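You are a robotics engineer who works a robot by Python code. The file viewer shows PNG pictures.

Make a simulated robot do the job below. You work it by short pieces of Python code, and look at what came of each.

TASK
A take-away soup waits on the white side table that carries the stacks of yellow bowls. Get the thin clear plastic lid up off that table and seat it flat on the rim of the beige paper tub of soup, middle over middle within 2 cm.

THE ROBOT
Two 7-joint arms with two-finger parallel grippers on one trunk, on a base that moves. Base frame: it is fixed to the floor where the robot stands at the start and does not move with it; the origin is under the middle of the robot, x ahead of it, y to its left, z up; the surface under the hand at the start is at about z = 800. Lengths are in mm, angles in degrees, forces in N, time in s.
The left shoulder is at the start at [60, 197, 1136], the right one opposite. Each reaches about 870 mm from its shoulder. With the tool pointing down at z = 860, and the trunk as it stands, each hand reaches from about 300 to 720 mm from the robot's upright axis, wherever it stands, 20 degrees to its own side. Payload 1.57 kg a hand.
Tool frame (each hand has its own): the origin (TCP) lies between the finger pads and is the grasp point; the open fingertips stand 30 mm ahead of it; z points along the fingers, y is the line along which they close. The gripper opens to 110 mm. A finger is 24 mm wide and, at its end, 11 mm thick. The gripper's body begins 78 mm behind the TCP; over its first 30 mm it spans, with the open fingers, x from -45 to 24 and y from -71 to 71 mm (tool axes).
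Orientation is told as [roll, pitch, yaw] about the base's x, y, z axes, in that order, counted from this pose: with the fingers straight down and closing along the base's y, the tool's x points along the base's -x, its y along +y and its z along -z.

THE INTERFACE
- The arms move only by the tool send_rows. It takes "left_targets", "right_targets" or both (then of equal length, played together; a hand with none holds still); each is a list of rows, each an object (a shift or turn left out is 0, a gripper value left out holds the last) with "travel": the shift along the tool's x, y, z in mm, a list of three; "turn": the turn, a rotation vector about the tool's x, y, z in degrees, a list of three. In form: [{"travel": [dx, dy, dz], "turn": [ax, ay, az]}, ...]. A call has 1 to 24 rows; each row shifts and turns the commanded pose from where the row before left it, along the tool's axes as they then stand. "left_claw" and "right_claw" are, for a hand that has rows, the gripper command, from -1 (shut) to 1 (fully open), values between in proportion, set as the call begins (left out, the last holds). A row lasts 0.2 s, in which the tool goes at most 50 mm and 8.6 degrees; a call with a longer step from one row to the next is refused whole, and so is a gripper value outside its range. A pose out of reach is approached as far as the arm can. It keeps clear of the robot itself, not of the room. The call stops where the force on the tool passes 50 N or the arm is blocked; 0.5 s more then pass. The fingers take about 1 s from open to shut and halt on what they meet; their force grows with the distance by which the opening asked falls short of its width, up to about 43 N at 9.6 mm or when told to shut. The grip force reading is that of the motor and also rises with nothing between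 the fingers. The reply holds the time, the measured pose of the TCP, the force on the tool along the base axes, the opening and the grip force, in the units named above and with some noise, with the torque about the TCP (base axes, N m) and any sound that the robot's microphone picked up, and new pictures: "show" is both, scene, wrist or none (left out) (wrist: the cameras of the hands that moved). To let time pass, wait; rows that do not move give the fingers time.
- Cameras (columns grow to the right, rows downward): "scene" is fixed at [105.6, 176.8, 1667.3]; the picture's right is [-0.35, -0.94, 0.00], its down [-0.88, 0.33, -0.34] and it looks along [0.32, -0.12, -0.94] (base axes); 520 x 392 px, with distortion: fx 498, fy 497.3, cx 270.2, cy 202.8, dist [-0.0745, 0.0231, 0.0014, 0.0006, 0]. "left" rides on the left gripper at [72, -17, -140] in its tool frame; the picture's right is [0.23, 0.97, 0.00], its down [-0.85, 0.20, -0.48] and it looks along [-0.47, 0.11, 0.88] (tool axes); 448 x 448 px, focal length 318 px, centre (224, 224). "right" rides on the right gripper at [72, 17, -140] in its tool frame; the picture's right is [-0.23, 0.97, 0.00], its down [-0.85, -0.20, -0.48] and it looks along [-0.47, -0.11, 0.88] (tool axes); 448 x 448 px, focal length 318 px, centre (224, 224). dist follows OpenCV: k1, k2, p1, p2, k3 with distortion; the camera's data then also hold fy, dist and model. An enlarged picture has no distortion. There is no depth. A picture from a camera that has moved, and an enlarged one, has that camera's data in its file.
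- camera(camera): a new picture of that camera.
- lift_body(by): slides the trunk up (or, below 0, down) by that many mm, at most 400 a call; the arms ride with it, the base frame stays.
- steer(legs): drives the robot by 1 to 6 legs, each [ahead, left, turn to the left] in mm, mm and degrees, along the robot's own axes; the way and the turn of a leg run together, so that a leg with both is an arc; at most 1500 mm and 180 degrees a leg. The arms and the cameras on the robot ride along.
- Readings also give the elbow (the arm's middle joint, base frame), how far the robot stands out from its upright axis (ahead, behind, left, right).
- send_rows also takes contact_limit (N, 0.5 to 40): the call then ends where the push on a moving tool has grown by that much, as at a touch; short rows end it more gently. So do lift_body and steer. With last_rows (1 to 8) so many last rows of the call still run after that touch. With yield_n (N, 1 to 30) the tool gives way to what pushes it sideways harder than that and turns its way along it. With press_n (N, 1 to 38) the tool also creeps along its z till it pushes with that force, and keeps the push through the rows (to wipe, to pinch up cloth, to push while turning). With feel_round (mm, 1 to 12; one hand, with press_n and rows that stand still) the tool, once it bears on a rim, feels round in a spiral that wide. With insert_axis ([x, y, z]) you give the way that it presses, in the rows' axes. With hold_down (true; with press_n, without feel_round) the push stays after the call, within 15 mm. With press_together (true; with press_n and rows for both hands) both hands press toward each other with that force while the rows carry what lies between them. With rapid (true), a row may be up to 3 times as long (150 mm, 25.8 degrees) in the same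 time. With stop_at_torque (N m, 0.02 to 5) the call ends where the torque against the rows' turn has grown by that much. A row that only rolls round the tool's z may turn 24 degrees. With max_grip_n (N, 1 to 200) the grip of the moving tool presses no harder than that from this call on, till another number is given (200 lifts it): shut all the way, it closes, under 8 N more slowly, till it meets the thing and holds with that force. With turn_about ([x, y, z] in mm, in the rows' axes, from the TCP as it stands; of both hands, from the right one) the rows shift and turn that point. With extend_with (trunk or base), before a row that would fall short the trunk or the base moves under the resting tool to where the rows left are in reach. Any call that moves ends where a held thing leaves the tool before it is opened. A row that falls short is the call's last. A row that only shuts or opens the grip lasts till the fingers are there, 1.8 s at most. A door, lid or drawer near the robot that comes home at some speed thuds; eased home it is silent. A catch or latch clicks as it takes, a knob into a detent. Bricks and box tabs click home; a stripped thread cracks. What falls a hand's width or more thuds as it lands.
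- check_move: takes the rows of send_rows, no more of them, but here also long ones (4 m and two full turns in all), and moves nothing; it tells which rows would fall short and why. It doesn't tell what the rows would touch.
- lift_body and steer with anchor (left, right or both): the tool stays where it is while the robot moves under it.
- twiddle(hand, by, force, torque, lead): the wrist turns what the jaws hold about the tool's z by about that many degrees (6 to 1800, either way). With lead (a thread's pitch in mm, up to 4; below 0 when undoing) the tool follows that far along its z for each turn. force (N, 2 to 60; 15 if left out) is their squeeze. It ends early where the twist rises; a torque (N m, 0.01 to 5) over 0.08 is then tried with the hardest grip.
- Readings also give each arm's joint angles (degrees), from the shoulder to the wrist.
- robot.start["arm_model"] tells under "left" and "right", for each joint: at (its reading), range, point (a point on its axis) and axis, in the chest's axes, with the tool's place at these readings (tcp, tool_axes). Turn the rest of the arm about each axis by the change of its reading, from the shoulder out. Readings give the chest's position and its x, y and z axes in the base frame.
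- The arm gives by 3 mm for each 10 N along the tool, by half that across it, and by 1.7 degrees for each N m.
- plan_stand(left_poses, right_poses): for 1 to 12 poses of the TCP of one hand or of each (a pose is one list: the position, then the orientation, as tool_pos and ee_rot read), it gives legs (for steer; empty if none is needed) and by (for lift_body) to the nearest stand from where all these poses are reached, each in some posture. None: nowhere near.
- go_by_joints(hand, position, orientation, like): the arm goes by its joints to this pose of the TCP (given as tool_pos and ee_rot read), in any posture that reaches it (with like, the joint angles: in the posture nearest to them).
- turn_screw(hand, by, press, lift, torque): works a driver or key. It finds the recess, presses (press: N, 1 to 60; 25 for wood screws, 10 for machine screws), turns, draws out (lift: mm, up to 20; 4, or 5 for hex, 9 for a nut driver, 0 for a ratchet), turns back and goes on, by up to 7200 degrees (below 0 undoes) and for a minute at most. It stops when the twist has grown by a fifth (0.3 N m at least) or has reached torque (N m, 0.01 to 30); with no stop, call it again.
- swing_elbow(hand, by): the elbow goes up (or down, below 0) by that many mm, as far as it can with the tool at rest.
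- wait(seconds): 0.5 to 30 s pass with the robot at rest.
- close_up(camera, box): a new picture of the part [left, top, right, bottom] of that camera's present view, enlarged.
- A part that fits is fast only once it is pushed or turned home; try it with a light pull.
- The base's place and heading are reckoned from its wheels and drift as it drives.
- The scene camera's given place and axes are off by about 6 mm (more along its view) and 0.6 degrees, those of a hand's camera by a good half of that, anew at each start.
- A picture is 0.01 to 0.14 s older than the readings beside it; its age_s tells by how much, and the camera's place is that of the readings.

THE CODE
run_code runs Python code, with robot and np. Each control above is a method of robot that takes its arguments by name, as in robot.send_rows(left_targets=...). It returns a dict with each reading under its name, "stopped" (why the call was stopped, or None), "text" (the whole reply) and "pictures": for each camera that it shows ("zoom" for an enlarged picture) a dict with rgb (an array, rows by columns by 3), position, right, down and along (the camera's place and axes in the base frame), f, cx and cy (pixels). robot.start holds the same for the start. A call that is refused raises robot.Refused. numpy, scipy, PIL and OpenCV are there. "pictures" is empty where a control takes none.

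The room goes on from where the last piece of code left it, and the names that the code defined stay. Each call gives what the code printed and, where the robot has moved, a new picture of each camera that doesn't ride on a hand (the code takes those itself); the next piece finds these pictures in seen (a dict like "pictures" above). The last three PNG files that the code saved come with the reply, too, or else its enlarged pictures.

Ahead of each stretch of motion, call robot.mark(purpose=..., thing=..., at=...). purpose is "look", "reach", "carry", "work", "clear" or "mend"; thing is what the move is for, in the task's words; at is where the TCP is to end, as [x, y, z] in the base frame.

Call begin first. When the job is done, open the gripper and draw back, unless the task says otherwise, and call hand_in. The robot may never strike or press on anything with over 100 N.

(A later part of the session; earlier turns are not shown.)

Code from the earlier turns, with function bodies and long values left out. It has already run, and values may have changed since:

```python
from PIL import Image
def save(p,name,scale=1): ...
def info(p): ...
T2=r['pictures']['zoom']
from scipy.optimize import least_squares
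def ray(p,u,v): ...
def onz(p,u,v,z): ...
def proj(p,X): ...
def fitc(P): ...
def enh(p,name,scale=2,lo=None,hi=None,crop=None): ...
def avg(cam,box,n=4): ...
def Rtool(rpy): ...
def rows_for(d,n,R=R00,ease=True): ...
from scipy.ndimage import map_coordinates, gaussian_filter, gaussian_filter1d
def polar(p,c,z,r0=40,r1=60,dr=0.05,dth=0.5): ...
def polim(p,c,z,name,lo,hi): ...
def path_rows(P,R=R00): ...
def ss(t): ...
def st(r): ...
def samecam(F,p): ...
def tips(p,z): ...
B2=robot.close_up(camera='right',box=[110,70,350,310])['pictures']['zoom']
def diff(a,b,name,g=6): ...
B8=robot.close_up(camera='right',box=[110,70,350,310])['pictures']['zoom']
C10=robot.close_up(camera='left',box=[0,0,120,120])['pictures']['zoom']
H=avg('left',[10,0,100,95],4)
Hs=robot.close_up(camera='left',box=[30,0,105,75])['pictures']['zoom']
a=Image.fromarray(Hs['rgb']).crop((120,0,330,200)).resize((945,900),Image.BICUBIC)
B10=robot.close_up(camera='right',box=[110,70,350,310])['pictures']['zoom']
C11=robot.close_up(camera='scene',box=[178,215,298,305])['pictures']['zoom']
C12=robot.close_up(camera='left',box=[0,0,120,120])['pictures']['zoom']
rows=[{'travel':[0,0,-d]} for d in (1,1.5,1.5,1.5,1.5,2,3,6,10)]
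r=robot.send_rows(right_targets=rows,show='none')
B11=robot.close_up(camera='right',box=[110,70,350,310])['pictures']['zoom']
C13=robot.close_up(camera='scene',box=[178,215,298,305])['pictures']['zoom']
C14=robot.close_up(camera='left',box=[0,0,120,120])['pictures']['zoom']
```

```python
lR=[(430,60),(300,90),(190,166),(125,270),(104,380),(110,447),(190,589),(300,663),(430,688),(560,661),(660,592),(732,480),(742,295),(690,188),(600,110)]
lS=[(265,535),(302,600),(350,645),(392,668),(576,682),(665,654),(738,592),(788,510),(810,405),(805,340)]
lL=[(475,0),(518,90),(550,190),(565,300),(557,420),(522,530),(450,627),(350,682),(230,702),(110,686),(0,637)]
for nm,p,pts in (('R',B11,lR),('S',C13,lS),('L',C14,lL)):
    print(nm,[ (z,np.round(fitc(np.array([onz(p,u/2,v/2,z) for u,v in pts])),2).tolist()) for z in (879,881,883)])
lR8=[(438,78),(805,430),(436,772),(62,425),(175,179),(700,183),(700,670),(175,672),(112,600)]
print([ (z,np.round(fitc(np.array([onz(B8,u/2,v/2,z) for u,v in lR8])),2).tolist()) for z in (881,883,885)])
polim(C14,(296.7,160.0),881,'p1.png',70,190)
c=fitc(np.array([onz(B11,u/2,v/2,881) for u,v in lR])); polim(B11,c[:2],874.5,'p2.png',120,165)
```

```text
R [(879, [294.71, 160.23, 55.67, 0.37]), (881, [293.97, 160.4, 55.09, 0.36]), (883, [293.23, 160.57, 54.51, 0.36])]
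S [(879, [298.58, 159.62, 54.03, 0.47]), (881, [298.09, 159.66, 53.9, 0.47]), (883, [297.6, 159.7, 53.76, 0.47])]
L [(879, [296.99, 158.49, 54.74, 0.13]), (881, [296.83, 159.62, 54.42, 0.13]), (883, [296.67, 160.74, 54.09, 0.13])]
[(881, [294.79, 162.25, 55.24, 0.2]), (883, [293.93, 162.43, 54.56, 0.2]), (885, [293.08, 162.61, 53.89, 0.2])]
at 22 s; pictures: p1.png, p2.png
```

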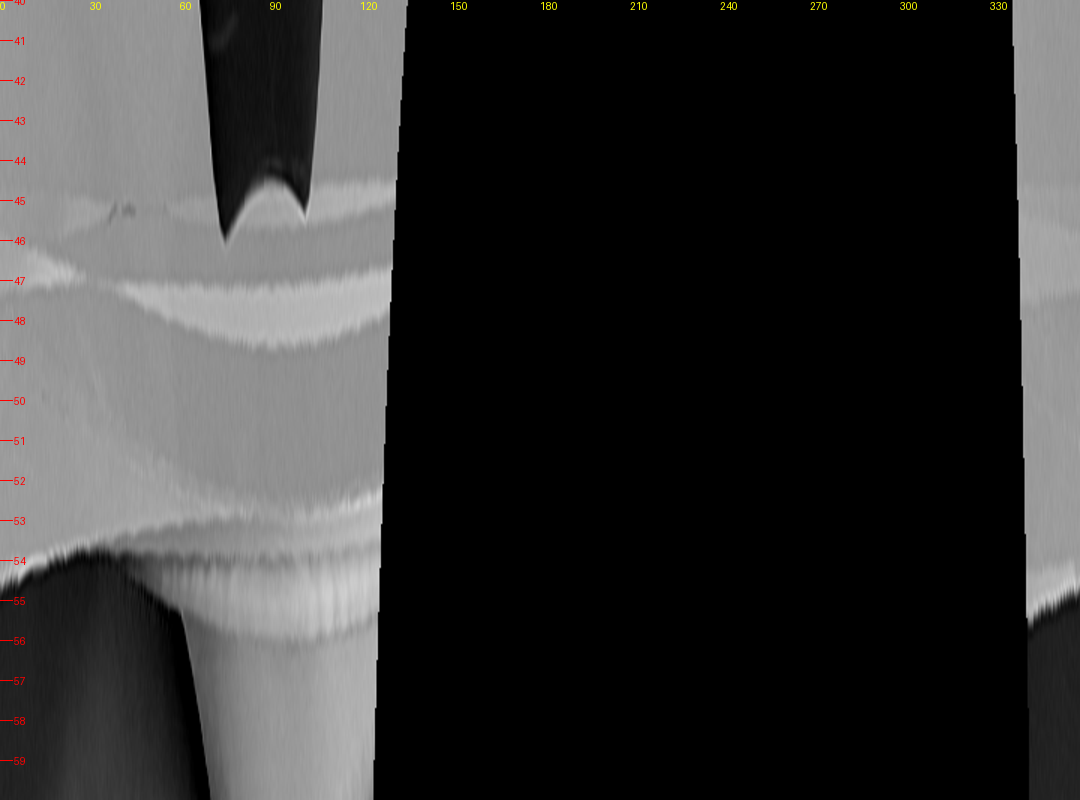

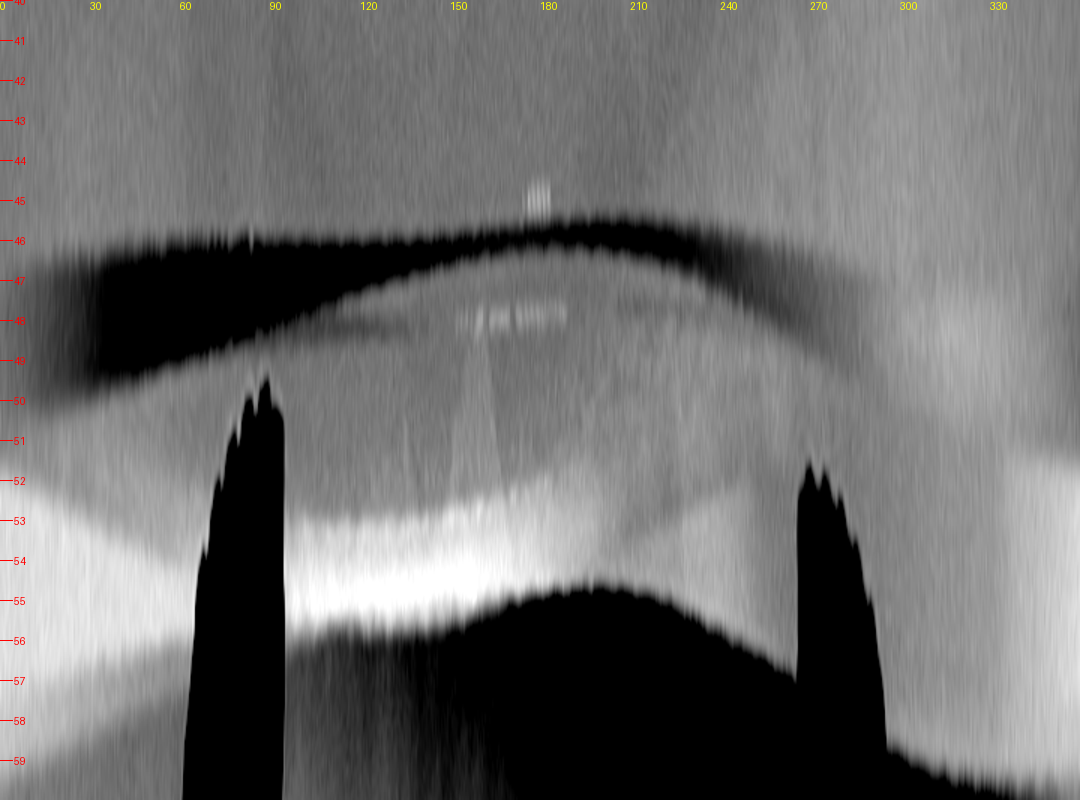

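```python
def edges(p,c,z,ths,r0,r1):
    a,rr,th=polar(p,c,z,r0,r1,0.05,1.0)
    a=gaussian_filter(a,(3,1.0)); g=np.abs(np.gradient(a,axis=0)); out=[]
    for t in ths:
        i=np.argmax(g[:,t%360]); X=[c[0]+rr[i]*np.cos(np.radians(t)),c[1]+rr[i]*np.sin(np.radians(t)),z]; out.append(proj(p,X))
    return np.array(out)
def res(x,p,uv,R):
    n=np.array([-np.tan(np.radians(x[3])),-np.tan(np.radians(x[4])),1]); o=np.array(p['position'],float)
    D=np.array([ray(p,u,v)[1] for u,v in uv]); X=o+D*(((x[:3]-o)@n)/(D@n))[:,None]
    return np.linalg.norm(X-x[:3],axis=1)-R
def fit3(p,pts,z,ths,R=54.0):
    c=fitc(np.array([onz(p,u/2,v/2,z) for u,v in pts])); uv=edges(p,c[:2],z,ths,c[2]-1.2,c[2]+1.2)
    s=least_squares(res,[c[0],c[1],z,0,0],args=(p,uv,R),loss='soft_l1',f_scale=0.1); return np.round(s.x,2),np.median(np.abs(s.fun)).round(3)
ths=list(range(-70,55,2))+list(range(165,255,2))+list(range(100,108,2))
print('on table',fit3(B2,[(445,77),(814,420),(445,767),(76,420),(190,172),(700,168),(705,668),(185,667)],808,ths))
print('released',fit3(B8,lR8,884,ths))
print('now',fit3(B11,lR,884,ths))
print('left before',fit3(C10,[(470,0),(512,88),(551,220),(533,490),(440,626),(230,697),(100,680),(0,640)],883,list(range(-20,60,2))+list(range(105,125,2))))
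print('left now',fit3(C14,lL,883,list(range(-20,125,2))))
enh(B11,'b_e.png',2,120,175); diff(C10,C14,'d2.png',4)
```

```text
on table (array([ 5.1615e+02,  1.4115e+02,  8.0804e+02,  3.0000e-01, -4.5000e-01]), np.float64(0.048))
released (array([ 2.9310e+02,  1.6276e+02,  8.8476e+02,  5.0000e-02, -6.4000e-01]), np.float64(0.03))
now (array([292.41, 161.37, 884.16,   1.03,  -2.53]), np.float64(0.049))
left before (array([301.52, 149.22, 856.98,   7.31,  -3.45]), np.float64(0.05))
left now (array([ 2.9696e+02,  1.5923e+02,  8.8210e+02,  5.2000e-01, -4.6300e+00]), np.float64(0.054))
at 22 s; pictures: b_e.png, d2.png
```

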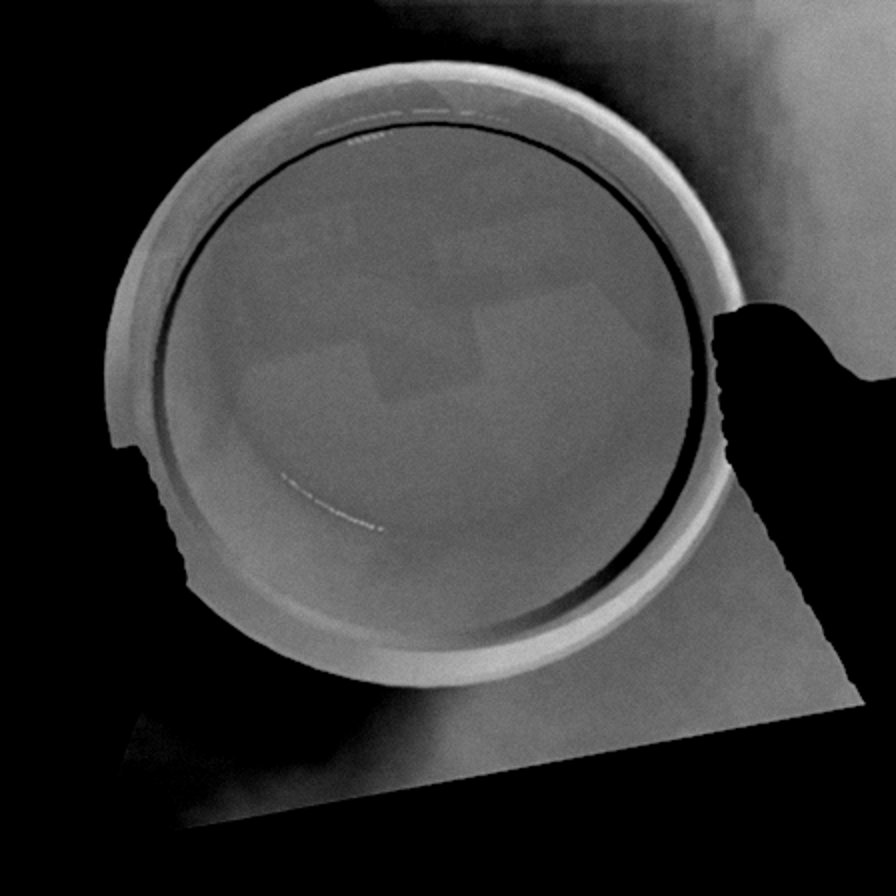

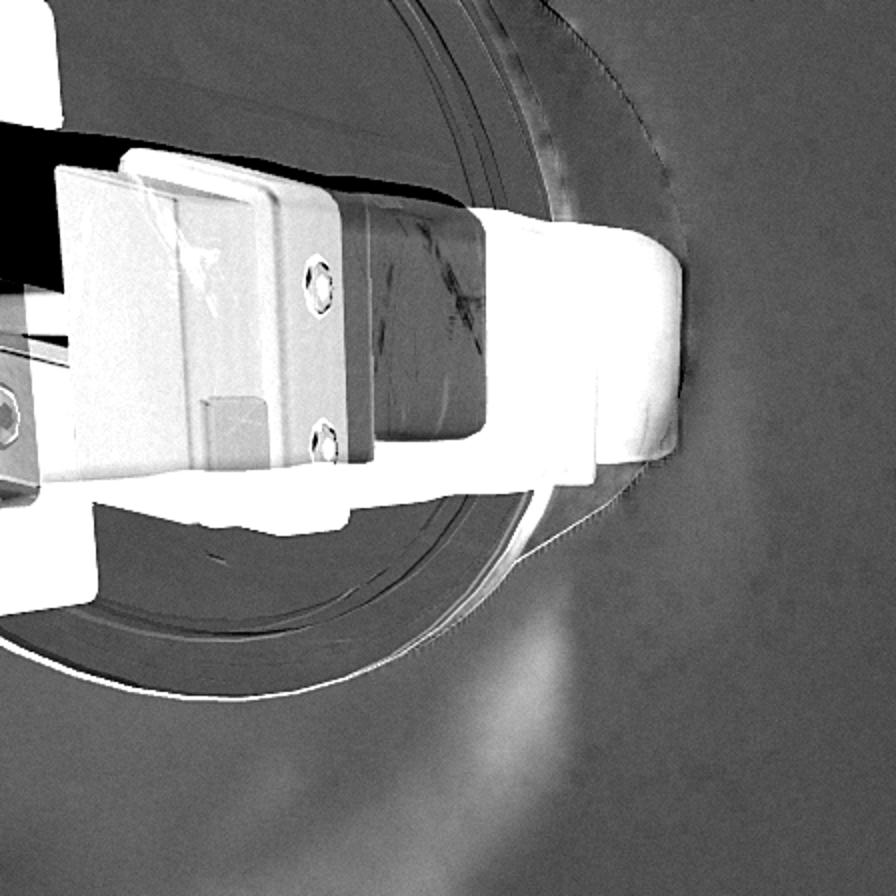

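```python
robot.mark(purpose='clear',thing='thin clear plastic lid',at=[350,50,1030])
t=np.linspace(0,1,8); h=ss((t-0.1)/0.9)
P=np.c_[55*h,-110*h,97*ss(t/0.85)]
r=robot.send_rows(right_targets=path_rows(P),right_claw=1,show='none'); st(r); print(r['text'][-200:])
E1=robot.close_up(camera='scene',box=[188,225,288,300])['pictures']['zoom']; save(E1,'e1.png',2)
E2=robot.close_up(camera='left',box=[0,0,120,120])['pictures']['zoom']; save(E2,'e2.png',2)
E3=robot.close_up(camera='right',box=[268,0,448,180])['pictures']['zoom']; save(E3,'e3.png',2)
```

```text
{'stopped': None, 't': 23.7, 'right_tool_pos': [349.7, 49.2, 1027.8], 'right_ee_rot': [0.0, 0.2, 0.0], 'right_force': [0.9, 1.0, -0.5], 'right_ft_torque': [0.01, 0.02, 0.0], 'right_gripper_width': 109.8, 'right_grip_force': 0.0}
, 359.0]
robot x, y, heading: [-1.0, 1.6, 0.1]
stands out: [402.0, 290.0, 436.0, 268.0]
chest position: [1.3, 0.7, 1135.4]
chest axes: [[1.0, 0.0, -0.0015], [0.0, 1.0, -0.0011], [0.0015, 0.0011, 1.0]]
at 24 s; pictures: scene, e1.png, e2.png, e3.png
```

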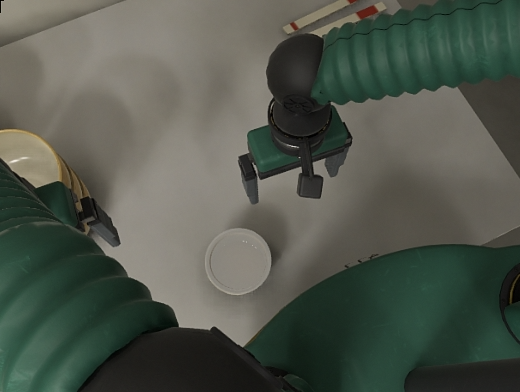

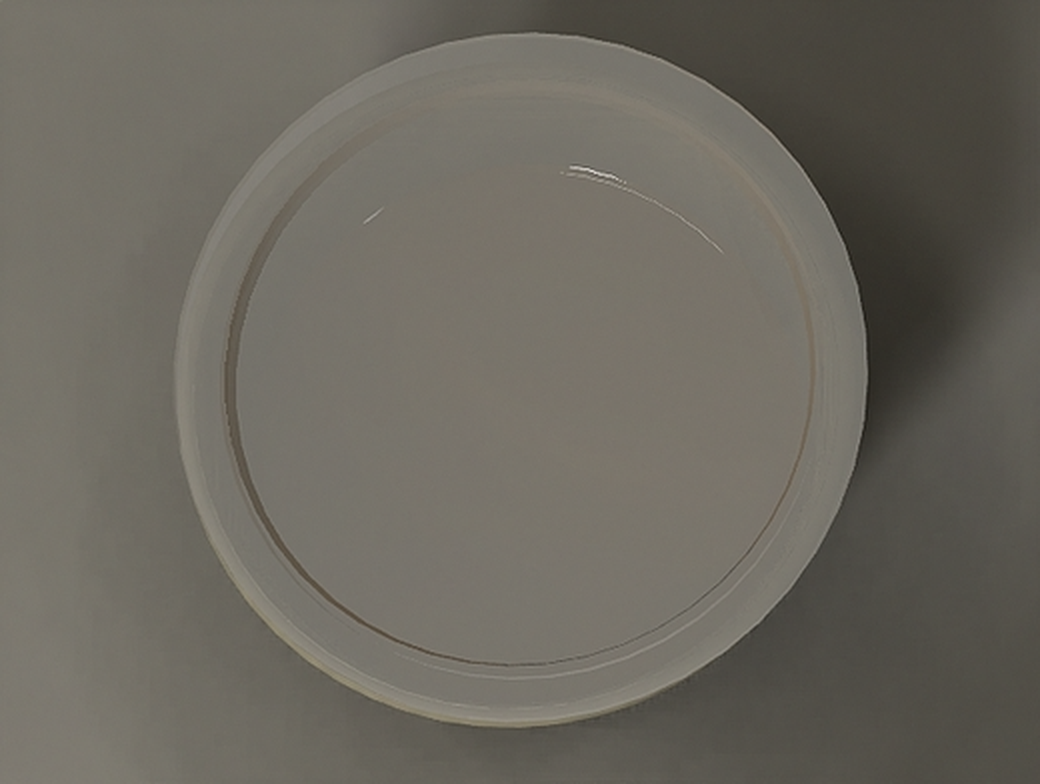

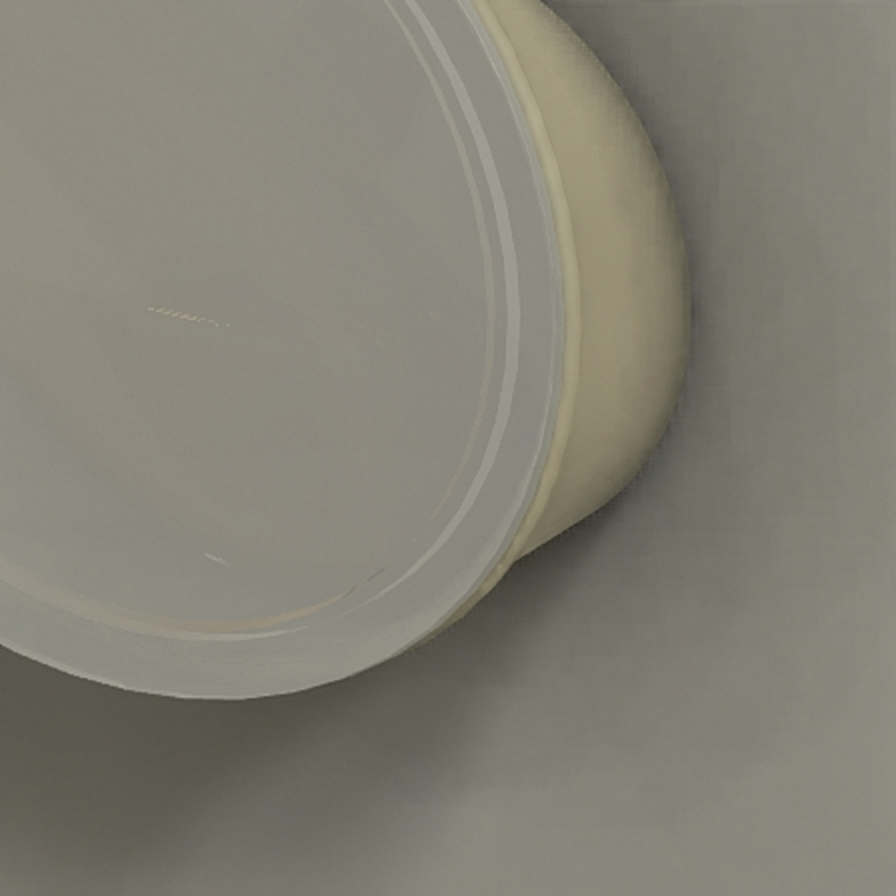

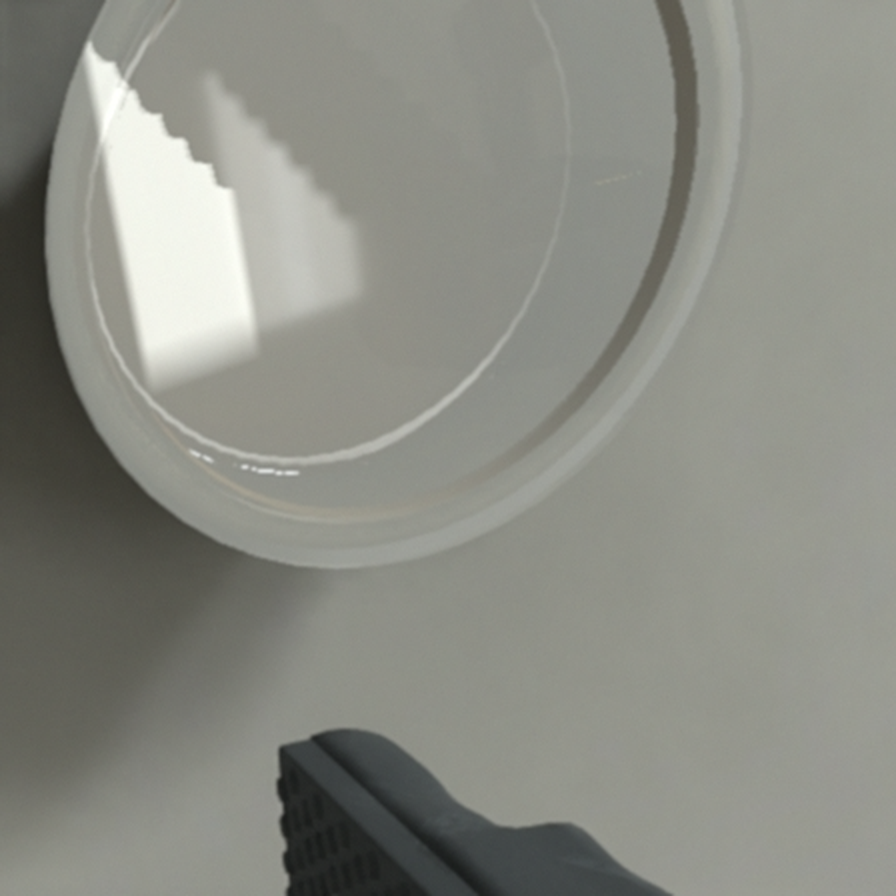

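Request:
hand_in()

```text
Handed in.
```

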